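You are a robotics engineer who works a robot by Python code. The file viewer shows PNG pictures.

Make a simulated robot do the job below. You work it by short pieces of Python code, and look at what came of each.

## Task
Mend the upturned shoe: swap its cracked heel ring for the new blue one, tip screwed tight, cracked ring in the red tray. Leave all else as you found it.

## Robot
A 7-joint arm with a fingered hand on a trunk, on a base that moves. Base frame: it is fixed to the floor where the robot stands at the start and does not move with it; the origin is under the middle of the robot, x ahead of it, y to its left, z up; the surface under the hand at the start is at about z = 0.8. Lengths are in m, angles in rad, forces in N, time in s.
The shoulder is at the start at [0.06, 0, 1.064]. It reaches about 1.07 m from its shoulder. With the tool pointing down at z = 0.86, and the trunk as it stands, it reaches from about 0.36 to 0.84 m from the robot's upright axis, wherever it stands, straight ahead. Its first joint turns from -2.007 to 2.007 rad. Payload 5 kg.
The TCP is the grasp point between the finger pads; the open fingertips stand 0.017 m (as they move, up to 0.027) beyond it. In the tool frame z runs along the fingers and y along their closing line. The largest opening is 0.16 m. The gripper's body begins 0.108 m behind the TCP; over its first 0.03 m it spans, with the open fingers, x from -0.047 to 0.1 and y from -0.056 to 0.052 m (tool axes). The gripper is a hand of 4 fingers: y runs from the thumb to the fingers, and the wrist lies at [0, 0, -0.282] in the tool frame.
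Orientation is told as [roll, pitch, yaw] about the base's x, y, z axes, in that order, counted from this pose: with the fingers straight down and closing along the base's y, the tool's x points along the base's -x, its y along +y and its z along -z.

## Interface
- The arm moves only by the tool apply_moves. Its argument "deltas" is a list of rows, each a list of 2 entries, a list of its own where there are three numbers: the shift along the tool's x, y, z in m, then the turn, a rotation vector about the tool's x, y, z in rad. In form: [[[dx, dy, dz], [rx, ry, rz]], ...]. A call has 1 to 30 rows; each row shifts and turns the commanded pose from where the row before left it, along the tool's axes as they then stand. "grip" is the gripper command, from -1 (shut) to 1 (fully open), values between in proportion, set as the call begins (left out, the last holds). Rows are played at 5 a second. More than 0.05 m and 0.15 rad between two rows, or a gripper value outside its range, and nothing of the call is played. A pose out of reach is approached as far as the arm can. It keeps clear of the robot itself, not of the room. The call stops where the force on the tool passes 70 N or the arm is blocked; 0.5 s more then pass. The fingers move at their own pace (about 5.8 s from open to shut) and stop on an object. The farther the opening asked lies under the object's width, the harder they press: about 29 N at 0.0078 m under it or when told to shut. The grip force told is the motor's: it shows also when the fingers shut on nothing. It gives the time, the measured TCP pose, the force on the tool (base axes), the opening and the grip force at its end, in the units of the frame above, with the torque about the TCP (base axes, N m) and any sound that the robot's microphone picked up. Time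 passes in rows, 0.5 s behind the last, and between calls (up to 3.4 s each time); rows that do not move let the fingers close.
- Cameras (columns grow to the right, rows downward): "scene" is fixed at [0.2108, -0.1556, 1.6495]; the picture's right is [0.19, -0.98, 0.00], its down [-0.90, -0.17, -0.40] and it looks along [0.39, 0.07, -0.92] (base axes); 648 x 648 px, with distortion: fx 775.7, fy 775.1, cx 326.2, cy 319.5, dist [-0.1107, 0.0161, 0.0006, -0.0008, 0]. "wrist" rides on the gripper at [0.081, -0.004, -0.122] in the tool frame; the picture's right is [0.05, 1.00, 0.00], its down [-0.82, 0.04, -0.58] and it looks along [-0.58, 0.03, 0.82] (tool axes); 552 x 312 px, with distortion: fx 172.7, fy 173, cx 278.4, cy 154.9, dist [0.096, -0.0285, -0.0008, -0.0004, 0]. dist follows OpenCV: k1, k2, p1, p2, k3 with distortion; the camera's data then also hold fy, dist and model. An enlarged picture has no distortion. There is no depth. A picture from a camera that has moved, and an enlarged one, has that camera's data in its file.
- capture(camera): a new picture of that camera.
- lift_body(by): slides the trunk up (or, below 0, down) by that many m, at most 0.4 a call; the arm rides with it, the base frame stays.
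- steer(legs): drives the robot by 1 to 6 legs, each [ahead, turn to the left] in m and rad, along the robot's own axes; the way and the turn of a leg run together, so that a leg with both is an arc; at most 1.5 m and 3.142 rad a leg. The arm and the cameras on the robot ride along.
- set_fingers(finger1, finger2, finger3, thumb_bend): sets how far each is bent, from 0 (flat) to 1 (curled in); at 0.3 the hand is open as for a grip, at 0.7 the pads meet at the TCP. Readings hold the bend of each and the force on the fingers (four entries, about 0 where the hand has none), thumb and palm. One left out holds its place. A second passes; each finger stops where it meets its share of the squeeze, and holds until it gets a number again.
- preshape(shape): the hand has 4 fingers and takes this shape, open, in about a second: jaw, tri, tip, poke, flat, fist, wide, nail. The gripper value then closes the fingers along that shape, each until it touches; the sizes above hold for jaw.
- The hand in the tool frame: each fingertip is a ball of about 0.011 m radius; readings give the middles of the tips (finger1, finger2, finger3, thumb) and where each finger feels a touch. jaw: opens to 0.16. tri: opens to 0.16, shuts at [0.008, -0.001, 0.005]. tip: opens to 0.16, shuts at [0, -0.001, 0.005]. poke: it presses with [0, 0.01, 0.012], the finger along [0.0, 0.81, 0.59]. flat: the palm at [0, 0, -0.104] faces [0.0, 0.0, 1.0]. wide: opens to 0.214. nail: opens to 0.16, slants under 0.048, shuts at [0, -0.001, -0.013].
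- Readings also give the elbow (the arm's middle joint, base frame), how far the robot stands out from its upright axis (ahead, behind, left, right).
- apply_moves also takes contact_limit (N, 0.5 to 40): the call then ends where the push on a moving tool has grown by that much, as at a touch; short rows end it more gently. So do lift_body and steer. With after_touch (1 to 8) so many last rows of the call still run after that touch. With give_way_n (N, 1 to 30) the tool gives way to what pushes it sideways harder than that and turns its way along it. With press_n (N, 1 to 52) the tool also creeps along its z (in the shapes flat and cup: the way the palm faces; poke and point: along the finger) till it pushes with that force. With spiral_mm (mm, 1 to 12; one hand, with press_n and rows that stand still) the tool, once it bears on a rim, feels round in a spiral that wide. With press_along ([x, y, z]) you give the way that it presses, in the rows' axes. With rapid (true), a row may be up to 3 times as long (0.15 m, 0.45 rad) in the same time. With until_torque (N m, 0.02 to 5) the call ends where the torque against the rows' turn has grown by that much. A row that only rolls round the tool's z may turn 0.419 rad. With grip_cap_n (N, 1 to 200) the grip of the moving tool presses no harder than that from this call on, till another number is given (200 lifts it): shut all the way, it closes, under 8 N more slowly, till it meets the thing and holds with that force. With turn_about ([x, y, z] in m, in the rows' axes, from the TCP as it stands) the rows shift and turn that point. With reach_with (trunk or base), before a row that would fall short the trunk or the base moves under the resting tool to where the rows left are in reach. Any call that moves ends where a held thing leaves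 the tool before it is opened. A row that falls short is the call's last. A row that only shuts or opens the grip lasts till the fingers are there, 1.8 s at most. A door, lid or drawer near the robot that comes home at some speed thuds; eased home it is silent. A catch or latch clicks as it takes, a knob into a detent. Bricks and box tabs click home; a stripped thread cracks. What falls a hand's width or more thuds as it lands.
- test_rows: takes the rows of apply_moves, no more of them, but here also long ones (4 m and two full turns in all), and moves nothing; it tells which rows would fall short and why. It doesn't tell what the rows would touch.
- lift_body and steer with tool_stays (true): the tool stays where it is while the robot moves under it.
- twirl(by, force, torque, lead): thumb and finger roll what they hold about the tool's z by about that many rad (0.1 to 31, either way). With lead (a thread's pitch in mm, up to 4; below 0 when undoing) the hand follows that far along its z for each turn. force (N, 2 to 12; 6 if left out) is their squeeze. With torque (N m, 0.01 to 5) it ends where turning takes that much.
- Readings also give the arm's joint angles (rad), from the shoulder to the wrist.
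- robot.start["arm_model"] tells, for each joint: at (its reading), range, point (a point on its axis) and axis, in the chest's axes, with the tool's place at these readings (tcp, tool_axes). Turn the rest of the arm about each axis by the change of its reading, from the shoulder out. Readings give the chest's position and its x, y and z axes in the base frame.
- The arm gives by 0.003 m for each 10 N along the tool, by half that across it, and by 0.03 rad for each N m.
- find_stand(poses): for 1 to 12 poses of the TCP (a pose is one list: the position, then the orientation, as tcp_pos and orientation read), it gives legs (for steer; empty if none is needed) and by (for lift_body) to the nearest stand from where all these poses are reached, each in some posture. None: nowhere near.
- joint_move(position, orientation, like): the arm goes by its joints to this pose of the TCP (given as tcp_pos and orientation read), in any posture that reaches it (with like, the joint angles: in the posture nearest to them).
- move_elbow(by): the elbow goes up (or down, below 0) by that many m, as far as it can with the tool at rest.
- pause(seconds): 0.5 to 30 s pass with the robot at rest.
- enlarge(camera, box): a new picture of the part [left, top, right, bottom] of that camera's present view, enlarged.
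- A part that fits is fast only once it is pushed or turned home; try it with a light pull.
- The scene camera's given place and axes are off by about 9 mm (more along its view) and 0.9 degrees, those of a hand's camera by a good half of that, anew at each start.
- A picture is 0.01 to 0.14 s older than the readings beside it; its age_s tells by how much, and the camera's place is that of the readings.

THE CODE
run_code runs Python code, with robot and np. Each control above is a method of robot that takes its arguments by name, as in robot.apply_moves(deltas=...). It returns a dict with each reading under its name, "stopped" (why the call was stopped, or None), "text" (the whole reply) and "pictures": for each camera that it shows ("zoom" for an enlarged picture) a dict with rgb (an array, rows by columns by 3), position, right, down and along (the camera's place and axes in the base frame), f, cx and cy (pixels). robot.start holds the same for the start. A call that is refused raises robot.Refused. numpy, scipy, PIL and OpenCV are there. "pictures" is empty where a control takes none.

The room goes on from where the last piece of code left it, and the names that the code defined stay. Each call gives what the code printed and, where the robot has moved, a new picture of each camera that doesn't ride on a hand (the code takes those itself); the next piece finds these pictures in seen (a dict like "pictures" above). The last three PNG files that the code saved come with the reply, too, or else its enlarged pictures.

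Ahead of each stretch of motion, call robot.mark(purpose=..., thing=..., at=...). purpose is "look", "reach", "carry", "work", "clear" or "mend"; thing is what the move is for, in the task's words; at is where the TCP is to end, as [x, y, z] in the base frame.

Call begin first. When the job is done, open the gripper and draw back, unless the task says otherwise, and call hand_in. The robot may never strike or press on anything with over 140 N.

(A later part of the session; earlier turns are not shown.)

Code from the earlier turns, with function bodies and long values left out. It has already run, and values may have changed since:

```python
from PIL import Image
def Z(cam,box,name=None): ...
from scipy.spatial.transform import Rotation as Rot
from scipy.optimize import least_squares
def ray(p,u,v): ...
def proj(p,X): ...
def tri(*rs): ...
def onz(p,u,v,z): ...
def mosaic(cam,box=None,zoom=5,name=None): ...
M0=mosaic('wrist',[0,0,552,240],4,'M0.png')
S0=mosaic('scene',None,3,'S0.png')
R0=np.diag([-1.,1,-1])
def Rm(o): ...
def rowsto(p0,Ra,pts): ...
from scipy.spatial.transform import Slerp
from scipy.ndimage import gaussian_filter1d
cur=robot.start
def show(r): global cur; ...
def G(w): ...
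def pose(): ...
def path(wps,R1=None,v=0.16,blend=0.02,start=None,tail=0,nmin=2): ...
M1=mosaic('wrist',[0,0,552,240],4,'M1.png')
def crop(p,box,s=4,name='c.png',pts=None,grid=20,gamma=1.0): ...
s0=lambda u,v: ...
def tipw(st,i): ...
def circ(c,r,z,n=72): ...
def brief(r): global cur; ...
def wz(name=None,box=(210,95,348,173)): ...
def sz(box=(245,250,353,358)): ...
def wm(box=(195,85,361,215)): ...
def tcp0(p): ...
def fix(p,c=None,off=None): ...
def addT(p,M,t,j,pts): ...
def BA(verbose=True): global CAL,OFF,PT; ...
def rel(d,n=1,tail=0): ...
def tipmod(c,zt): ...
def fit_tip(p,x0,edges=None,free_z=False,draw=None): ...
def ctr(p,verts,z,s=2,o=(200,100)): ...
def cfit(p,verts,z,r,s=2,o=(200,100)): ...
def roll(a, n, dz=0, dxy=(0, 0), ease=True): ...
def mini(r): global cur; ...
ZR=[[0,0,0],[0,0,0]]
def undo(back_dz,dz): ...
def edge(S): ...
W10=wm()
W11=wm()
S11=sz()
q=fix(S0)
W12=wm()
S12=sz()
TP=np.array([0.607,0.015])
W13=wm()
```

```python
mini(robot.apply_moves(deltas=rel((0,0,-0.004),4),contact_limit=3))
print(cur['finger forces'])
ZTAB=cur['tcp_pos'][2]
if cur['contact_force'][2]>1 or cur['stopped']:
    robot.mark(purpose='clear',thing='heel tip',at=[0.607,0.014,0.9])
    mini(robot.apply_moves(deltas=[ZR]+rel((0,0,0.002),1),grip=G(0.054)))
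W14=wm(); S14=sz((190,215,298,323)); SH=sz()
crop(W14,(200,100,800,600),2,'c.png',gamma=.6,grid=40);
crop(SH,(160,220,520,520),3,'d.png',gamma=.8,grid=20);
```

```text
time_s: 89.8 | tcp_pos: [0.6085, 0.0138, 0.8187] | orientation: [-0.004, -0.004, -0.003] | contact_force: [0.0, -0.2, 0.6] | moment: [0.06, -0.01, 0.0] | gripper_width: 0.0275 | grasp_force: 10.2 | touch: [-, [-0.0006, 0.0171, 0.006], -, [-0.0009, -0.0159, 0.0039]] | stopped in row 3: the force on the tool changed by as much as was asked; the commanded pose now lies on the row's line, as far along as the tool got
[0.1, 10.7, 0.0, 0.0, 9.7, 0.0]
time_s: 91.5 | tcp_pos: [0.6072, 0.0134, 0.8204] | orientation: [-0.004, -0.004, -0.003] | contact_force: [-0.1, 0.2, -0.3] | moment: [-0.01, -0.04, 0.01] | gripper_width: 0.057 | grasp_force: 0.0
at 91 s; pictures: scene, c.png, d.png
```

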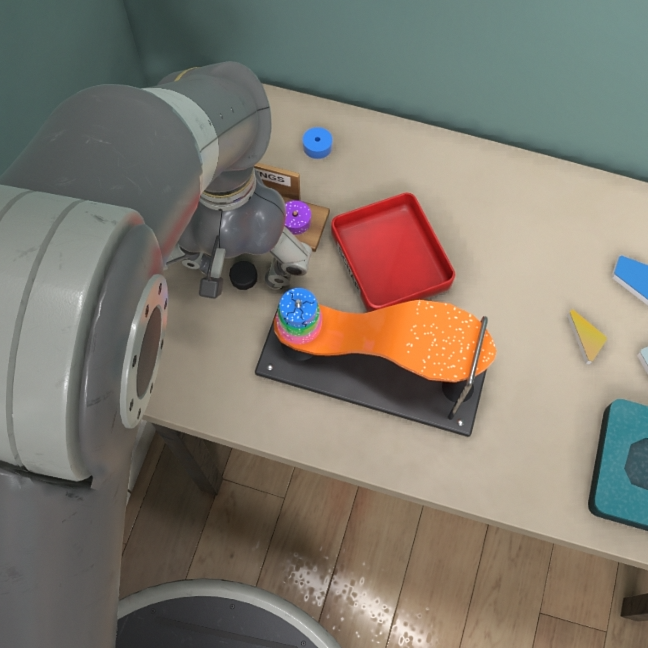

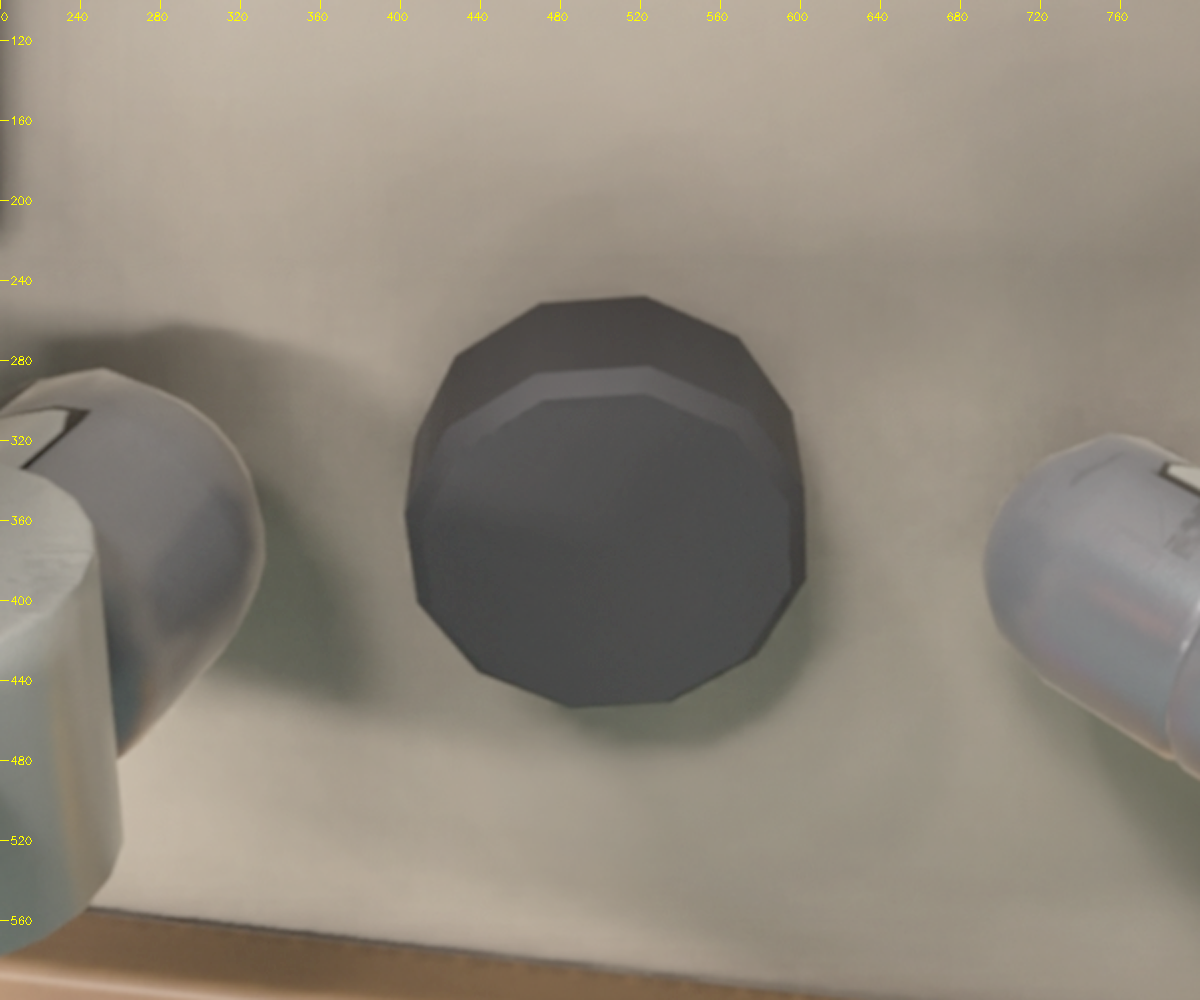

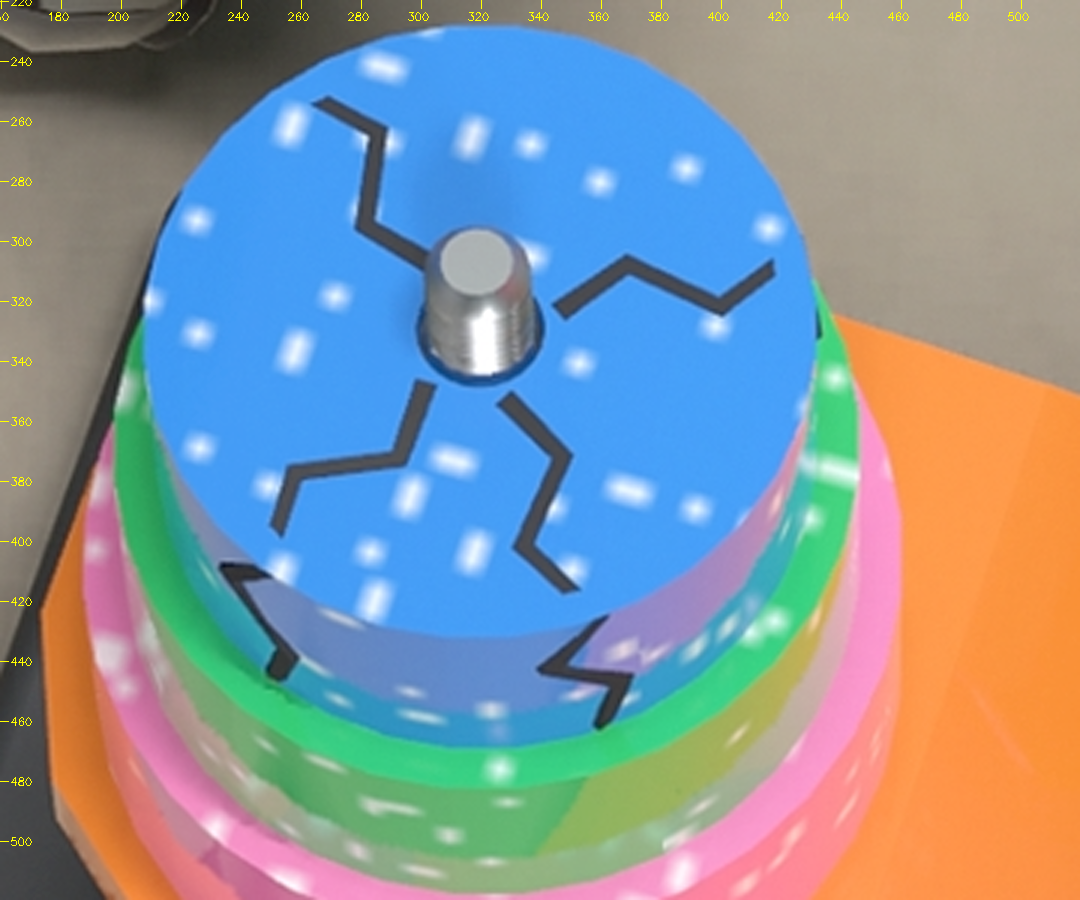

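```python
print('label',tri(ray(fix(S0),*s0(1002,732)[1:]),ray(fix(M0),760,452),ray(fix(M1),1047,651)),tri(ray(fix(S0),*s0(1004,765)[1:]),ray(fix(M0),776,440)))
def vline(p,a,b):
    o,d1=ray(p,*a); _,d2=ray(p,*b); d=(d1+d2)[:2]; n=np.array([-d[1],d[0]]); return n/np.linalg.norm(n),o[:2]
L=[vline(fix(M0),(1235,555),(1345,950)),vline(fix(S0),s0(470,345)[1:],s0(515,475)[1:])]
print('room corner',np.linalg.solve([l[0] for l in L],[l[0]@l[1] for l in L]))
print('ring hole',tri(ray(fix(SH),320,329),ray(fix(W12),495,239)))
print('tip on table',cfit(W14,[(534,374),(650,366),(806,579),(757,656),(673,701),(572,708),(479,672),(417,603)],0.811,.016))
RH=Rm([0,0,-0.2])
robot.mark(purpose='reach',thing='cracked heel ring',at=[0.5362,-0.0703,0.9165])
mini(robot.apply_moves(deltas=path([(0.607,0.014,0.965),(0.5362,-0.0703,0.972),(0.5362,-0.0703,0.9165)],RH,v=0.16,blend=0.014),grip=G(0.058)))
W15=wm(); S15=sz()
print(fix(W15)['tcp'])
crop(W15,(200,100,800,600),2,'c.png',gamma=.8,grid=40,pts=proj(fix(W15),np.vstack([circ(fix(W15)['tcp'],.019,.915),circ(fix(W15)['tcp'],.002,.924,12)])));
crop(S15,(0,100,648,600),2,'d.png',gamma=.8,grid=40);
```

```text
label (array([ 0.6652, -0.0904,  0.8229]), [np.float64(0.0017268415635675188), np.float64(0.000602504703792413), np.float64(0.0022696682606788863)]) (array([ 0.6657, -0.0911,  0.7985]), [np.float64(0.002283060484796313), np.float64(0.00228306048479664)])
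room corner [0.9573 0.2598]
ring hole (array([ 0.5368, -0.0703,  0.9121]), [np.float64(5.0675168508749826e-05), np.float64(5.0675168508632305e-05)])
tip on table (array([0.6095, 0.0134, 0.0167]), array([0.0018, 0.0004]))
time_s: 94.7 | tcp_pos: [0.5384, -0.0711, 0.9164] | orientation: [0.001, 0.0, -0.198] | contact_force: [0.8, -0.1, -0.4] | moment: [0.01, -0.02, 0.01] | gripper_width: 0.057 | grasp_force: 0.1
[ 0.5386 -0.072   0.9158]
at 95 s; pictures: scene, c.png, d.png
```

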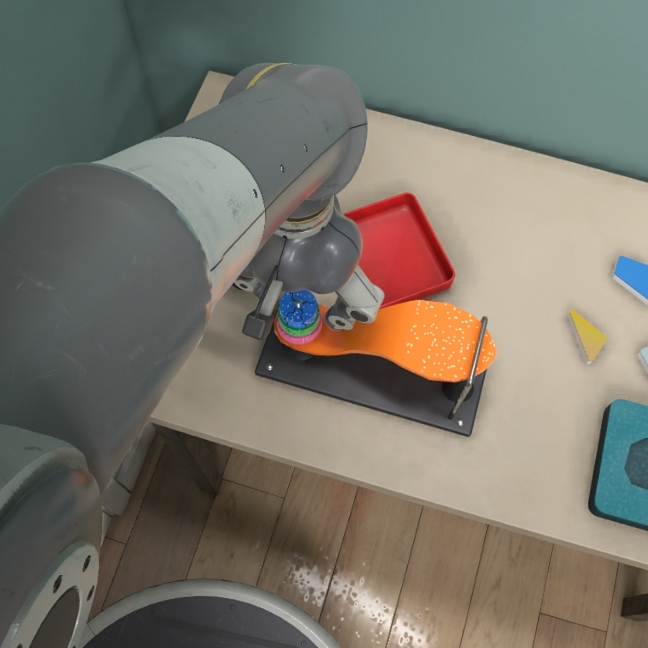

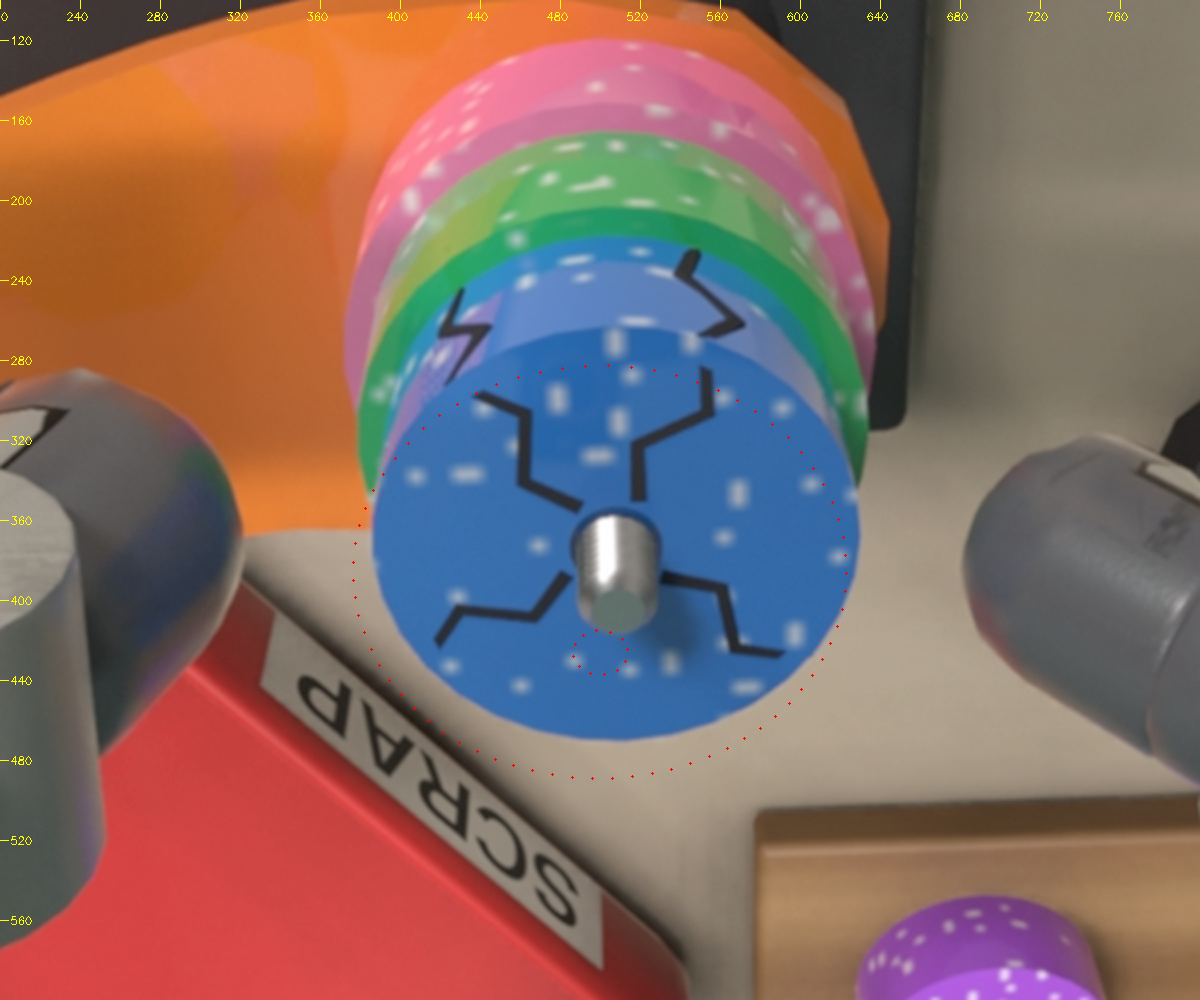

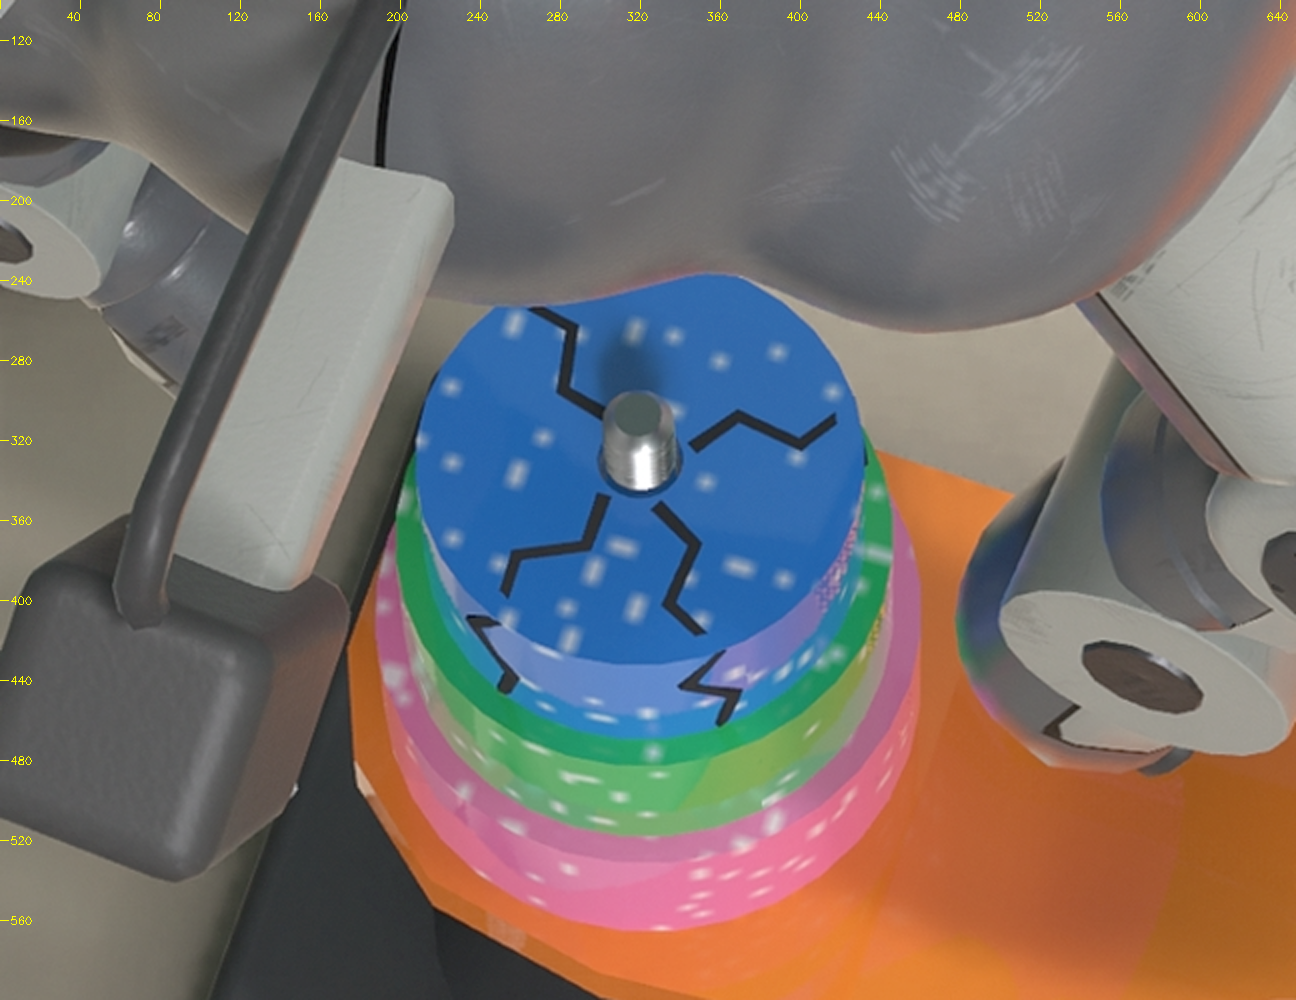

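```python
mini(robot.apply_moves(deltas=rel((-0.0025,0.0013,0),1,1),grip=-1,grip_cap_n=10))
if cur['grasp_force']<6: mini(robot.apply_moves(deltas=[ZR]))
W16=wm(); S16=sz(); print(fix(W16)['tcp'])
if 0.033<cur['gripper_width']<0.0385:
    robot.mark(purpose='carry',thing='cracked heel ring',at=[0.666,-0.155,0.823])
    mini(robot.apply_moves(deltas=rel((0,0,0.036),8),contact_limit=6))
W17=wm(); S17=sz(); print(fix(W17)['tcp'])
Image.fromarray(np.hstack([crop(W16,(300,80,700,500),2,None,gamma=.8,grid=40),crop(W17,(300,80,700,500),2,None,gamma=.8,grid=40)])).save('c.png')
crop(S17,(100,100,548,600),2,'d.png',gamma=.8,grid=40);
```

```text
time_s: 95.6 | tcp_pos: [0.5355, -0.0705, 0.9166] | orientation: [0.001, 0.0, -0.198] | contact_force: [0.5, 0.5, -0.2] | moment: [0.0, 0.0, 0.03] | gripper_width: 0.0397 | grasp_force: 0.0
time_s: 96.3 | tcp_pos: [0.5356, -0.0706, 0.9165] | orientation: [0.001, 0.0, -0.198] | contact_force: [0.0, -0.5, 0.1] | mean force: [0.07, -0.14, 0.04] | moment: [-0.01, 0.02, 0.0] | gripper_width: 0.0345 | grasp_force: 10.3 | touch: [-, [0.0015, 0.019, 0.0064], -, [-0.0018, -0.0192, 0.0043]]
[ 0.5354 -0.0702  0.9167]
time_s: 98.5 | tcp_pos: [0.535, -0.0696, 0.9531] | orientation: [0.005, -0.001, -0.196] | contact_force: [0.6, 0.4, 0.3] | moment: [-0.02, 0.0, 0.01] | gripper_width: 0.0328 | grasp_force: 10.4 | touch: [-, [0.0013, 0.0177, 0.0057], -, [-0.0011, -0.0187, 0.0041]]
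[ 0.5343 -0.0696  0.953 ]
at 98 s; pictures: scene, c.png, d.png
```

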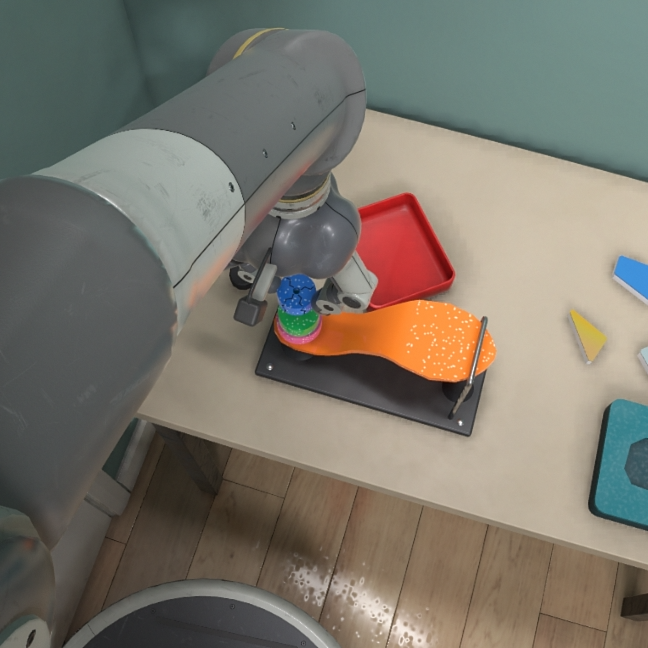

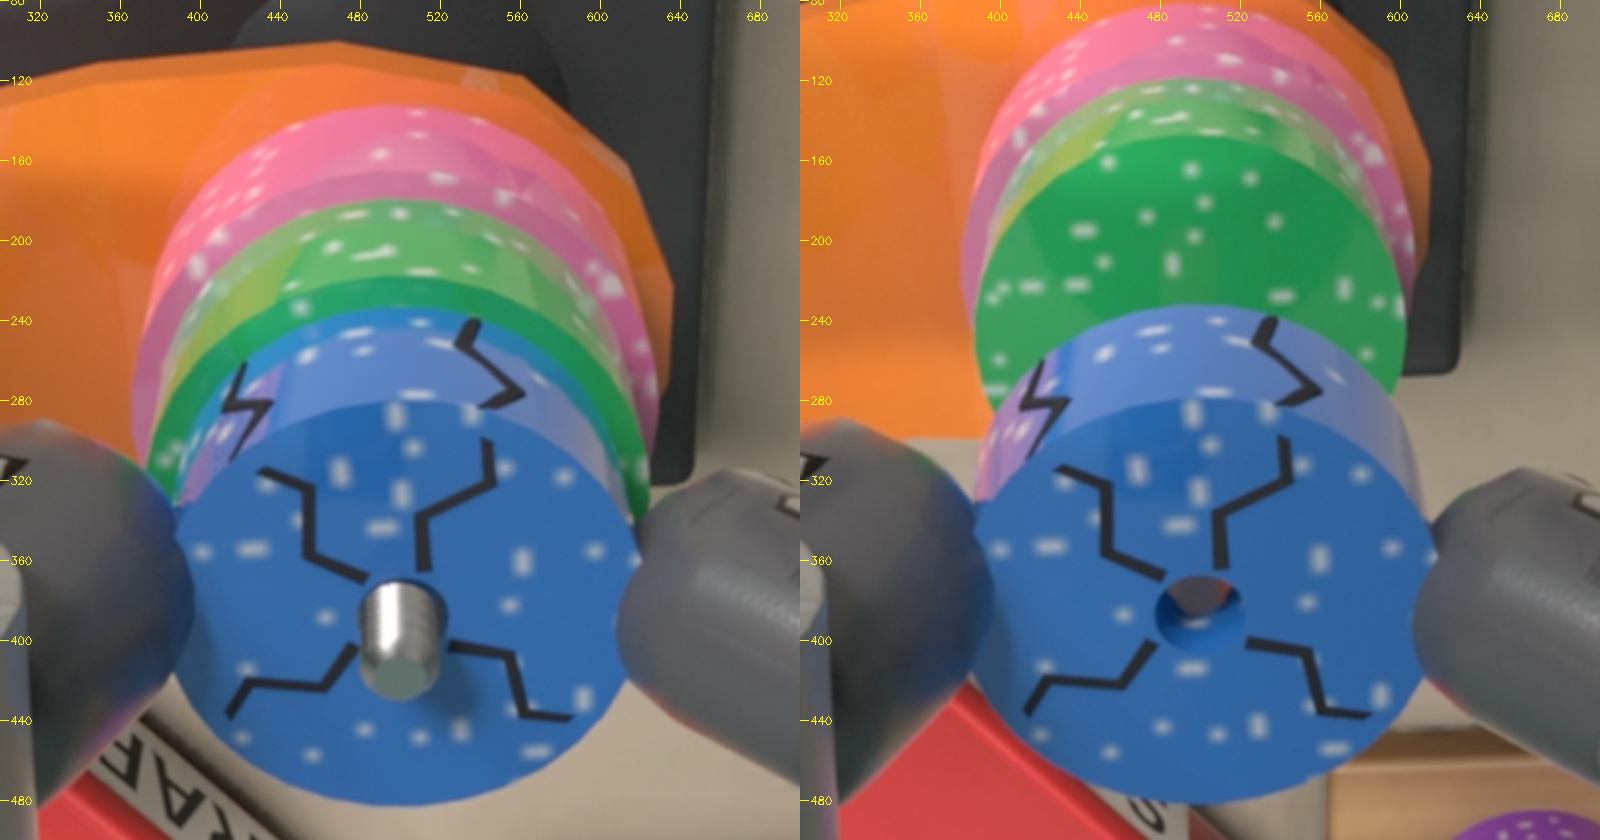

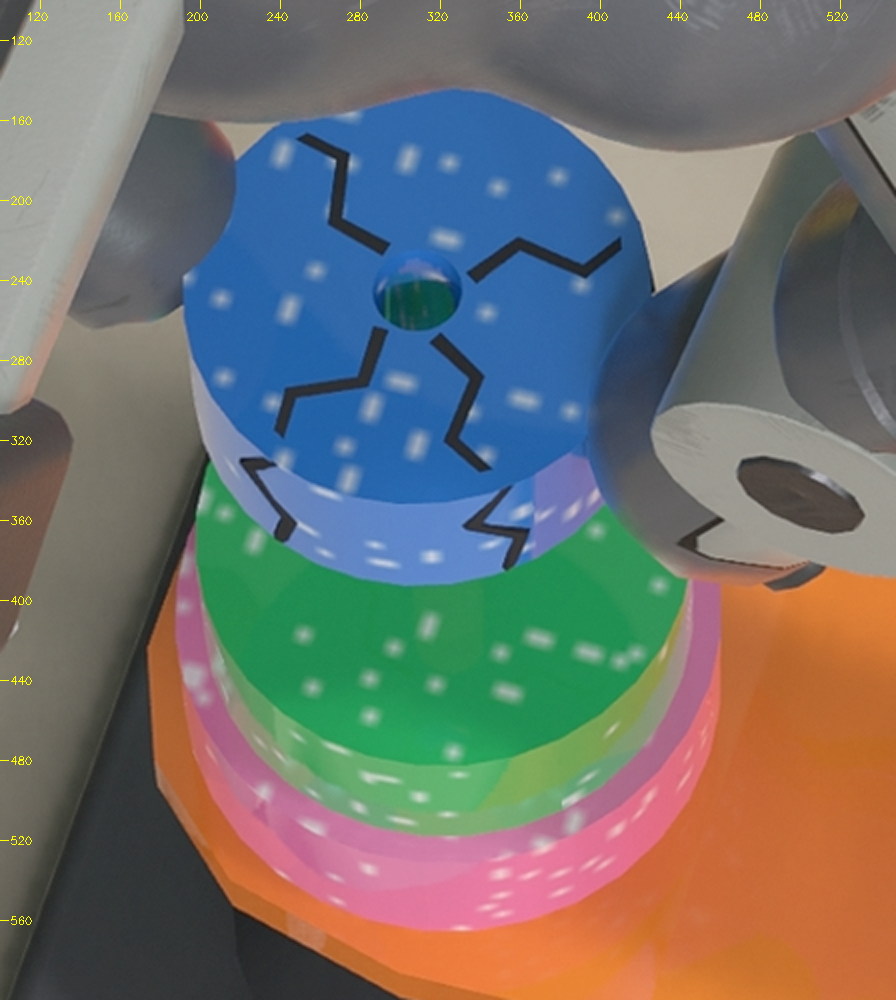

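```python
RT=Rm([0,0,-1.65])
mini(robot.apply_moves(deltas=path([(0.545,-0.075,0.966),(0.665,-0.155,0.966),(0.665,-0.155,0.852)],RT,v=0.16,blend=0.016)))
W18=wm((150,60,400,230)); S18=sz((325,180,475,330))
crop(W18,(0,0,W18['rgb'].shape[1],W18['rgb'].shape[0]),1,'c.png',gamma=.8,grid=80)
crop(S18,(0,0,648,648),1,'d.png',gamma=.8,grid=40);
```

```text
time_s: 102.5 | tcp_pos: [0.6651, -0.1549, 0.8513] | orientation: [-0.004, 0.0, -1.657] | contact_force: [0.0, -0.3, 0.3] | moment: [0.03, 0.0, 0.01] | gripper_width: 0.0328 | grasp_force: 10.2 | touch: [-, [0.0004, 0.0177, 0.0061], -, [-0.001, -0.0189, 0.0041]]
at 102 s; pictures: scene, c.png, d.png
```

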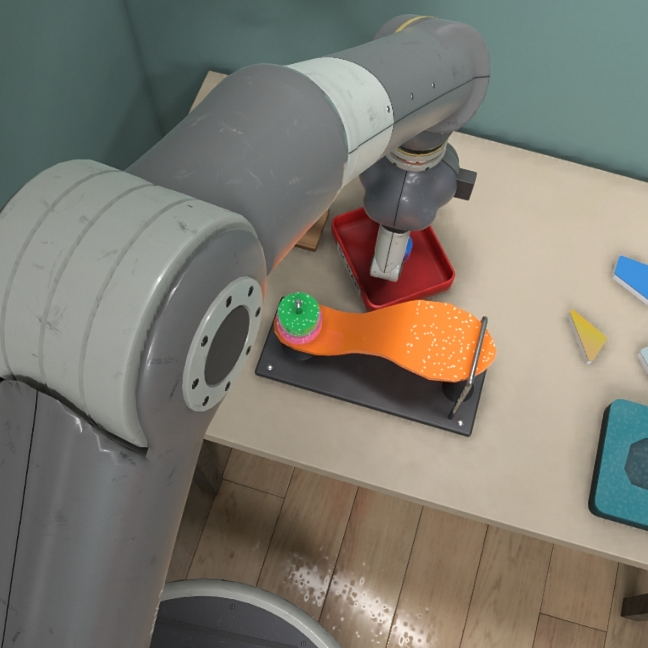

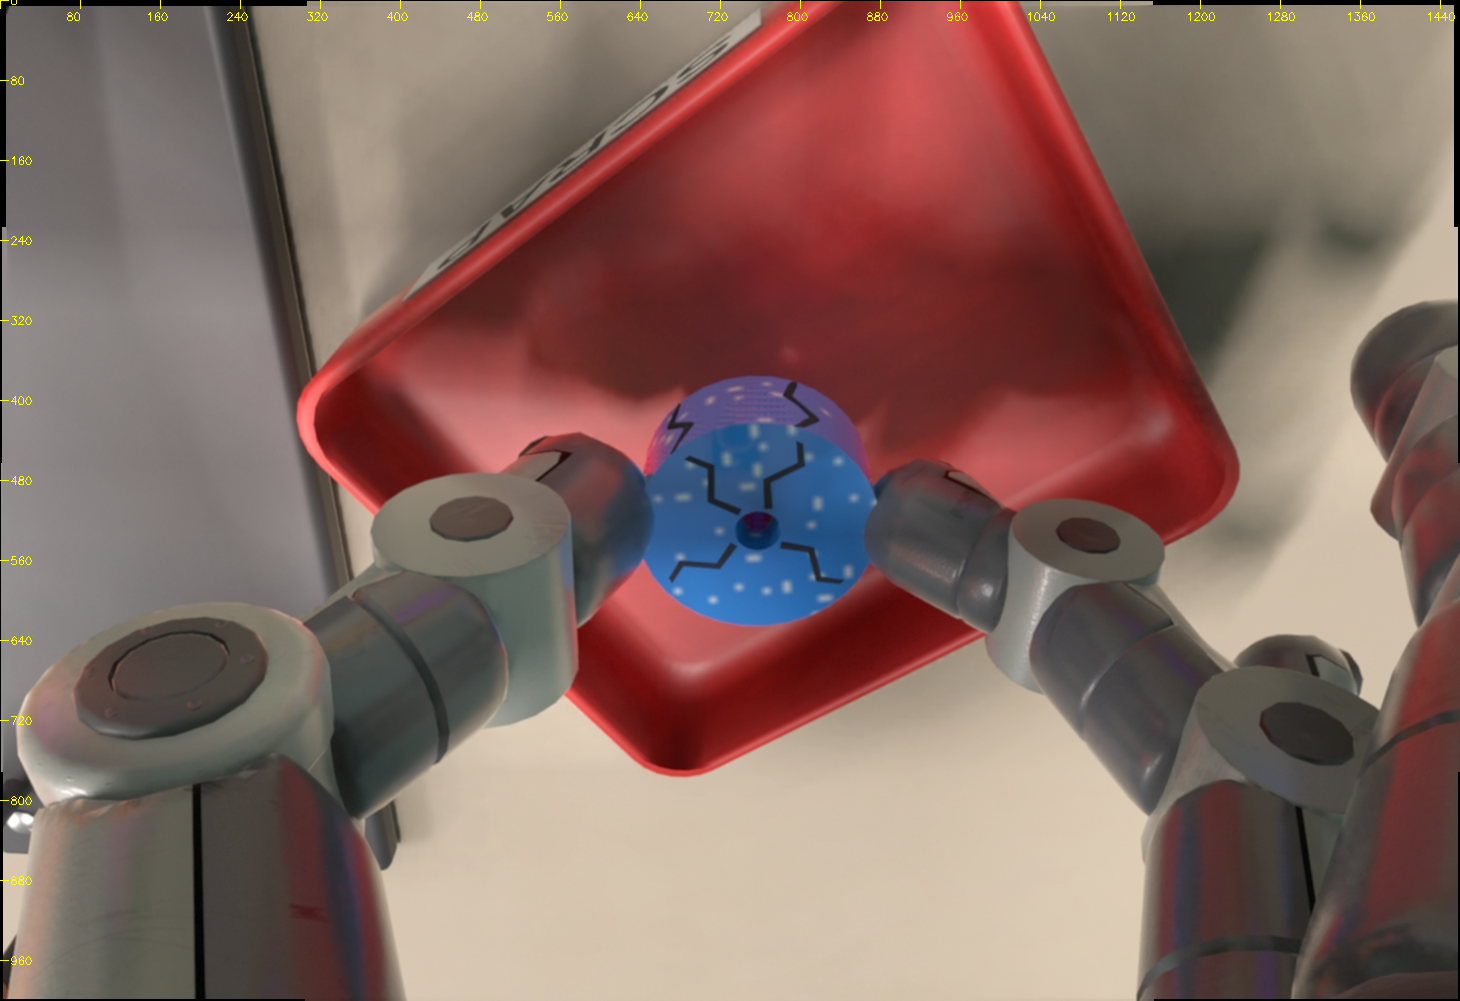

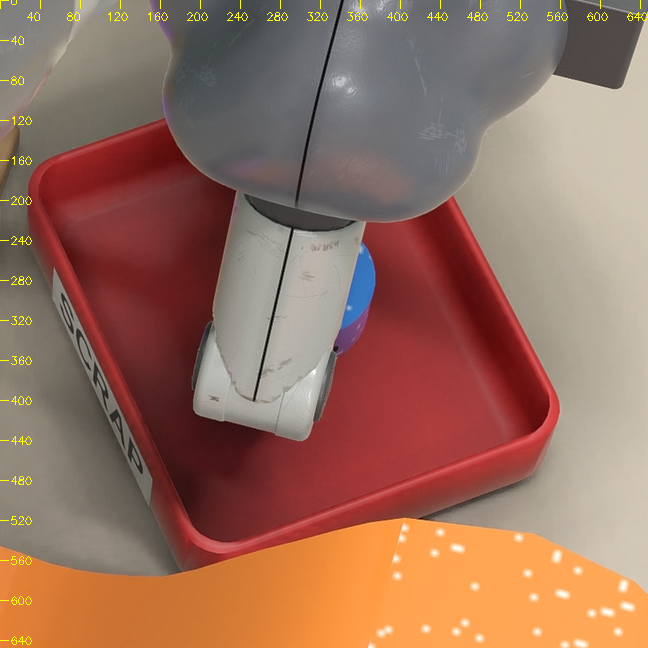

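```python
q=dict(seen['scene']); q['cam']='s'; q=fix(q)
ob=[((473,186),(0.6651,-0.1549,0.8513),-1.657),((352,270),(0.5365,-0.0712,0.9279),-2.093),((364,253),(0.537,-0.0718,0.9287),-1.837)]
s=least_squares(lambda x:np.concatenate([proj(q,np.array(p)+Rm([0,0,y])@x)[0]-uv for uv,p,y in ob]),[-.08,0,-.15]); print('box',s.x,s.fun)
SG=sz()
mini(robot.apply_moves(deltas=rel((0,0,-0.021),5)+rel((0,0,-0.012),6),contact_limit=2.5))
if cur['tcp_pos'][2]<0.828:
    robot.mark(purpose='clear',thing='cracked heel ring',at=[0.665,-0.155,0.9])
    mini(robot.apply_moves(deltas=[ZR],grip=G(0.048)))
W19=wm((150,60,400,230))
crop(W19,(0,0,W19['rgb'].shape[1],W19['rgb'].shape[0]),1,'c.png',gamma=.8,grid=80)
crop(SG,(160,220,520,520),3,'d.png',gamma=.8,grid=20);
```

```text
box [-0.0637 -0.0045 -0.1519] [-1.1037 -2.3951 -0.2347  0.1013  0.8023  1.9608]
time_s: 105.2 | tcp_pos: [0.6646, -0.1541, 0.8239] | orientation: [-0.004, 0.0, -1.657] | contact_force: [-0.5, 0.3, 0.3] | moment: [0.01, -0.04, -0.01] | gripper_width: 0.0327 | grasp_force: 9.9 | touch: [-, [0.0016, 0.0182, 0.0057], -, [-0.0008, -0.0188, 0.0049]] | stopped in row 11: the force on the tool changed by as much as was asked; the commanded pose now lies on the row's line, as far along as the tool got
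time_s: 106.7 | tcp_pos: [0.6645, -0.1541, 0.8236] | orientation: [-0.004, 0.0, -1.657] | contact_force: [-0.1, -0.3, 1.1] | mean force: [0.1, 0.05, 0.49] | moment: [-0.03, 0.01, 0.01] | gripper_width: 0.0473 | grasp_force: 0.0
at 107 s; pictures: scene, c.png, d.png
```

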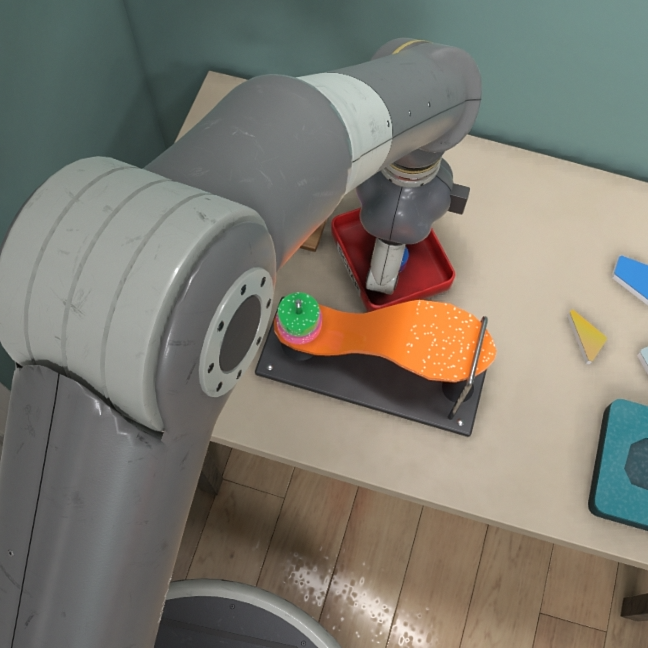

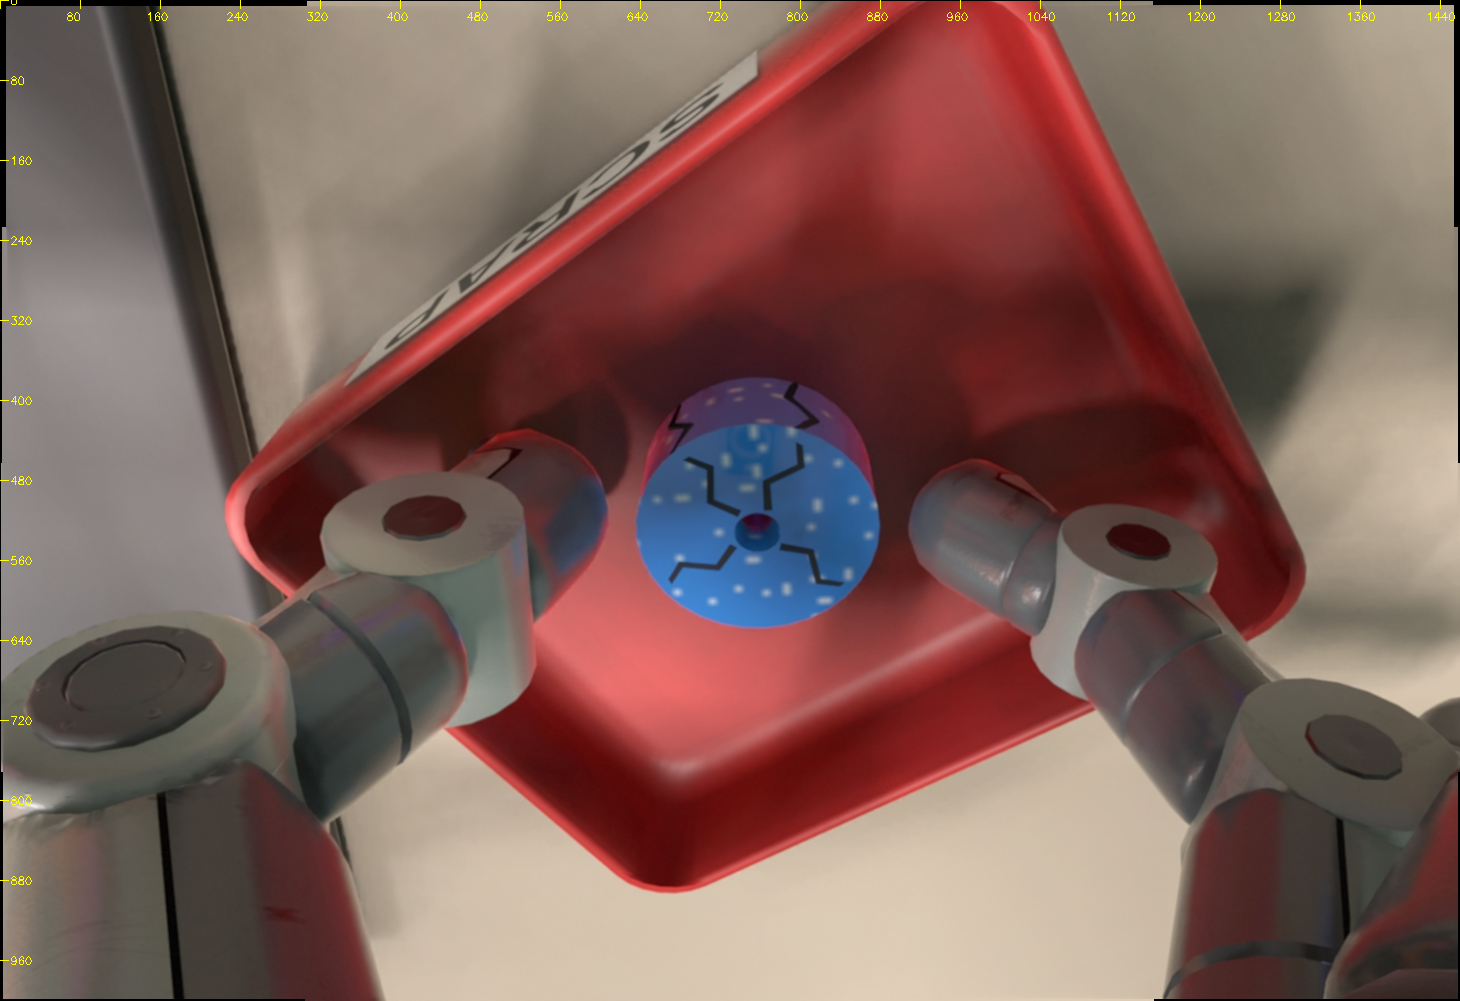

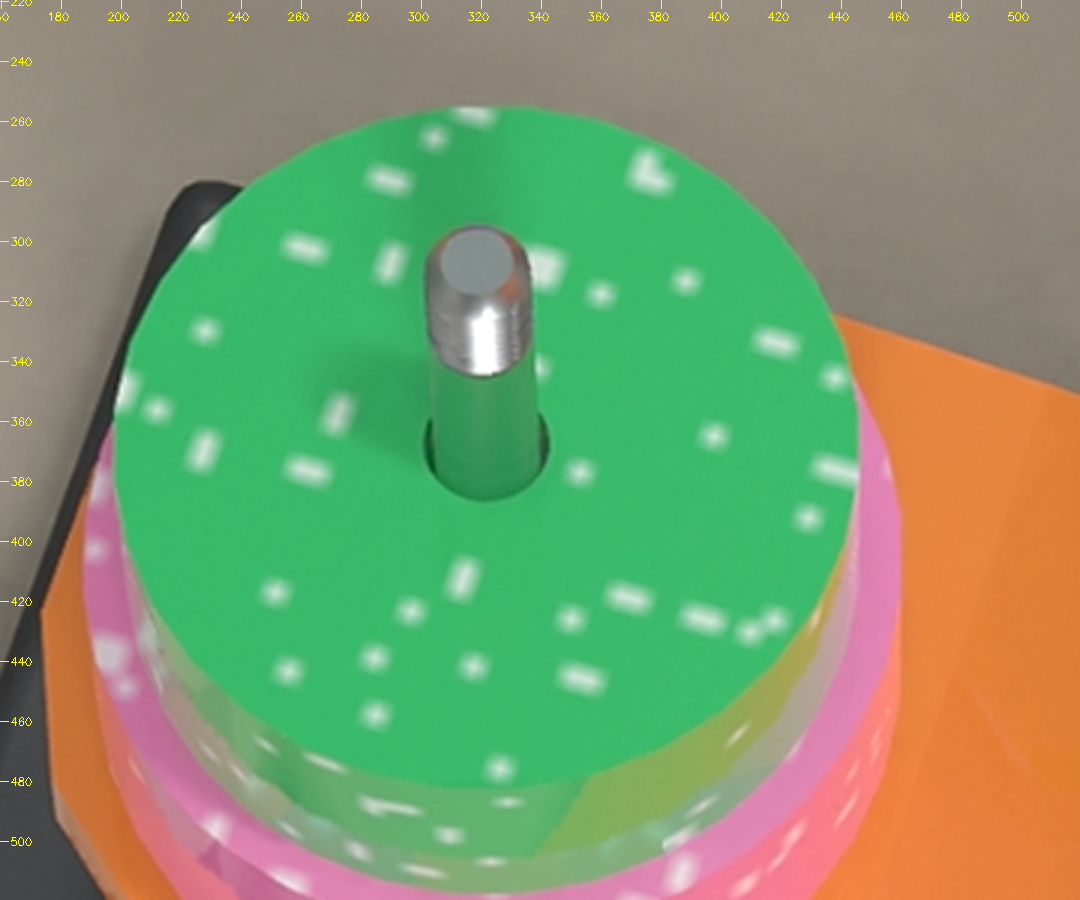

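```python
def path(wps,R1=None,v=0.16,blend=0.02,start=None,tail=0,nmin=2,win=(0,1),ret=False):
    p0,Ra=pose()
    if start is not None: p0=np.array(start,float)
    if R1 is None: R1=Ra
    P=np.array([p0]+[np.array(w,float) for w in wps])
    s=np.r_[0,np.cumsum(np.linalg.norm(np.diff(P,axis=0),axis=1))]; L=max(s[-1],1e-6)
    N=1000; u=np.linspace(0,L,N); Q=np.stack([np.interp(u,s,P[:,i]) for i in range(3)],1)
    if len(wps)>1 and blend>0:
        E=np.vstack([2*Q[0]-Q[:0:-1],Q,2*Q[-1]-Q[-2::-1]]); Q=gaussian_filter1d(E,blend/L*N,axis=0)[N-1:2*N-1]
    s=np.r_[0,np.cumsum(np.linalg.norm(np.diff(Q,axis=0),axis=1))]; L=max(s[-1],1e-9)
    ang=np.linalg.norm(Rot.from_matrix(Ra.T@R1).as_rotvec())
    n=int(max(nmin,np.ceil(1.5*L/(v*0.2)),np.ceil(1.25*ang/0.145/(win[1]-win[0]))))
    t=np.arange(1,n+1)/n; e=3*t**2-2*t**3
    tr=np.clip((t-win[0])/(win[1]-win[0]),0,1); er=0.5*tr+0.5*(3*tr**2-2*tr**3)
    sl=Slerp([0,1],Rot.from_matrix([Ra,R1]))
    pts=[(np.array([np.interp(x*L,s,Q[:,i]) for i in range(3)]),sl(min(y,1)).as_matrix()) for x,y in zip(e,er)]
    rows=rowsto(p0,Ra,pts)+[ZR]*tail
    return (rows,pts) if ret else rows
B=PT['blue'].copy()
rows,pts=path([(0.6646,-0.154,0.905),(B[0],B[1],0.905),(B[0],B[1],0.85)],RH,v=0.16,blend=0.018,win=(0.2,0.75),ret=True,start=fix(W19)['tcp'])
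ext=[max((p+R@np.array([sx,0.125,-0.014]))[0]+0.012-0.103*((p+R@np.array([sx,0.125,-0.014]))[1]+0.036) for sx in(-.03,.03)) for p,R in pts]
print(len(rows),np.round(ext,3))
if max(ext)<0.9:
    robot.mark(purpose='reach',thing='new blue ring',at=[float(B[0]),float(B[1]),0.819])
    brief(robot.apply_moves(deltas=rows))
    W20=wm(); S20=sz((263,89,371,197)); print(fix(W20)['tcp'])
    crop(W20,(200,60,800,560),2,'c.png',gamma=.8,grid=40,pts=proj(fix(W20),np.vstack([circ(B,.019,.8165),circ(B,.0036,.8165,12)])));
```

```text
23 [0.816 0.816 0.816 0.815 0.816 0.818 0.82  0.828 0.838 0.846 0.852 0.856
 0.858 0.859 0.86  0.861 0.863 0.866 0.867 0.867 0.867 0.867 0.867]
time_s: 111.8 | tcp_pos: [0.8116, -0.0364, 0.8497] | orientation: [-0.002, 0.001, -0.198] | contact_force: [0.0, 0.2, -0.2] | moment: [-0.02, 0.01, -0.02] | gripper_width: 0.0476 | grasp_force: 0.0 | bend: [0.01, 0.58, 0.08, 0.58] | finger forces: [0.0, 0.1, 0.0, 0.1, 0.1, 0.0] | fingertips: [[0.0303, 0.1246, -0.015], [-0.0002, 0.0334, 0.0068], [-0.0301, 0.1161, -0.0082], [0.0, -0.0372, 0.0043]] | joint angles: [0.091, 1.107, 0.117, 0.747, -0.562, 1.538, -1.833] | joints allow a turn about the tool's z of: [5.236, -1.222]
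[ 0.8107 -0.037   0.8497]
at 112 s; pictures: scene, c.png
```

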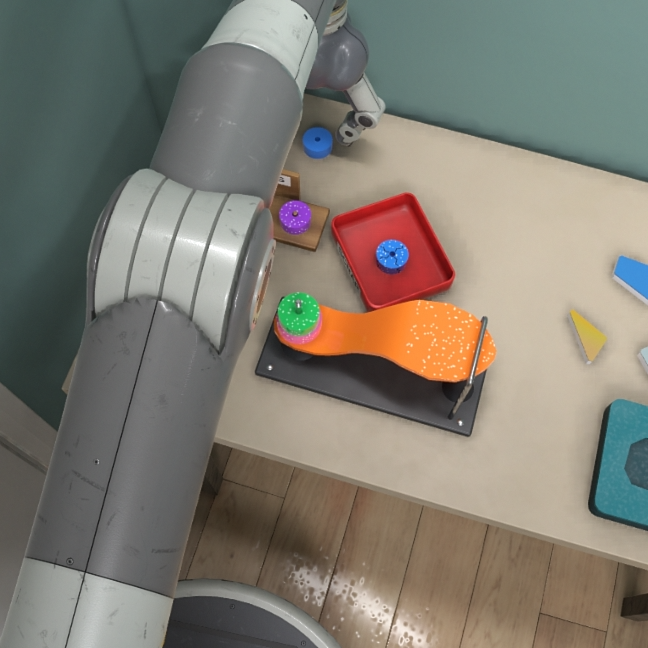

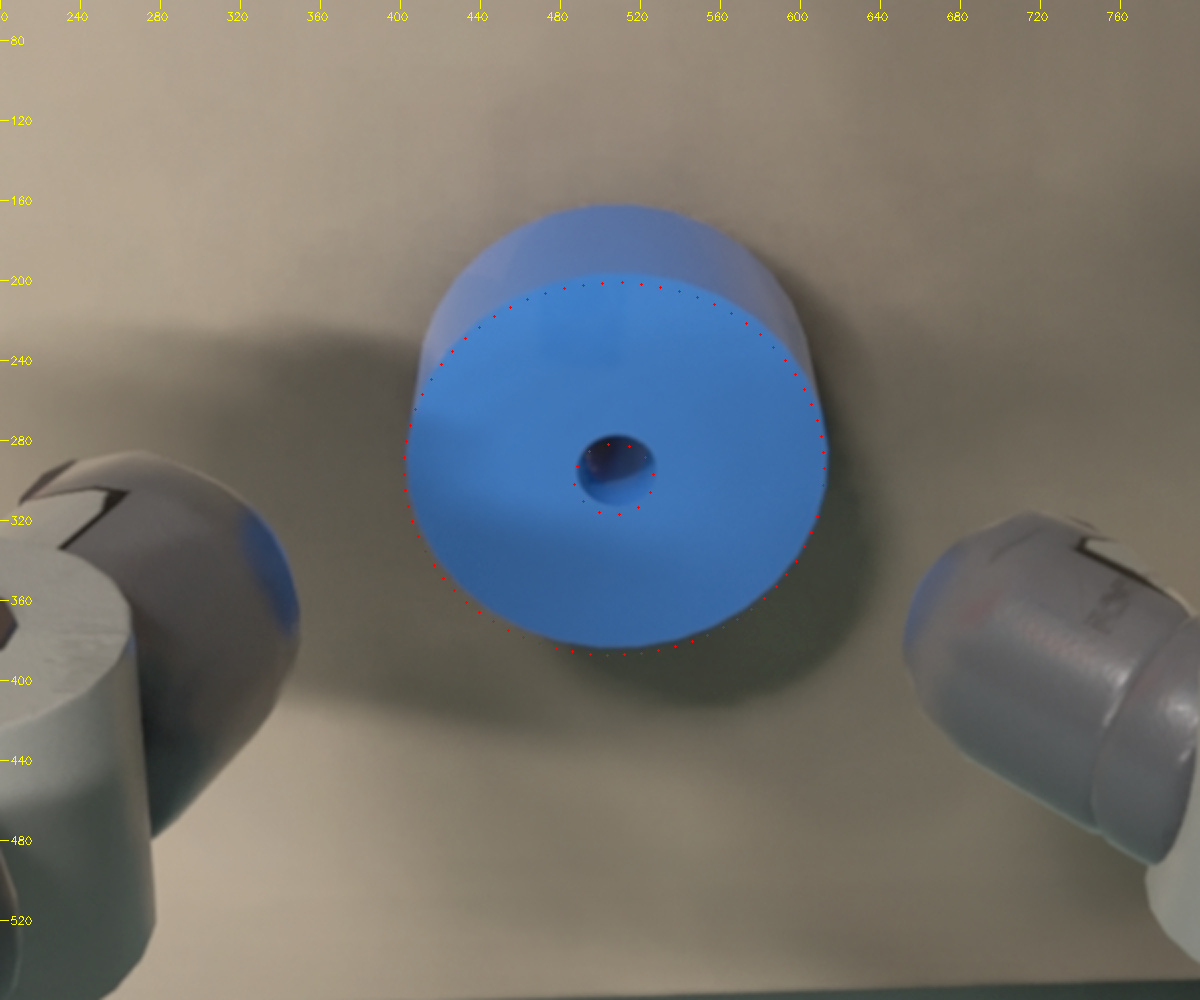

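```python
q=fix(W20); b=onz(q,508,294.5,0.8165); d=b-q['tcp']; print(b,d)
q16=fix(W16); ref=onz(q16,500.5,388.5,0.9145)-q16['tcp']; print('ref',ref)
p0=np.array(cur['tcp_pos']); tgt=p0+np.r_[(d-ref)[:2],0.8195-p0[2]]
mini(robot.apply_moves(deltas=path([np.r_[tgt[:2],0.84],tgt],v=0.05,blend=0.004),contact_limit=3))
W21=wm()
mini(robot.apply_moves(deltas=[ZR],grip=-1,grip_cap_n=10))
W22=wm()
Image.fromarray(np.hstack([crop(W21,(300,180,700,520),2,None,gamma=.8,grid=40),crop(W22,(300,180,700,520),2,None,gamma=.8,grid=40)])).save('c.png')
```

```text
[ 0.8118 -0.036   0.8165] [ 0.0011  0.001  -0.0332]
ref [ 0.0007  0.0002 -0.0022]
time_s: 113.5 | tcp_pos: [0.812, -0.0358, 0.8202] | orientation: [-0.002, 0.001, -0.198] | contact_force: [-0.3, -0.2, 0.1] | moment: [0.02, 0.01, -0.01] | gripper_width: 0.0476 | grasp_force: 0.1
time_s: 115.0 | tcp_pos: [0.812, -0.0358, 0.82] | orientation: [-0.004, 0.001, -0.198] | contact_force: [-0.1, -1.0, 0.1] | mean force: [0.0, 0.06, 0.02] | moment: [-0.01, 0.07, 0.0] | gripper_width: 0.0341 | grasp_force: 9.9 | touch: [-, [0.0013, 0.019, 0.0055], -, [-0.0015, -0.0188, 0.0046]]
at 115 s; pictures: scene, c.png
```

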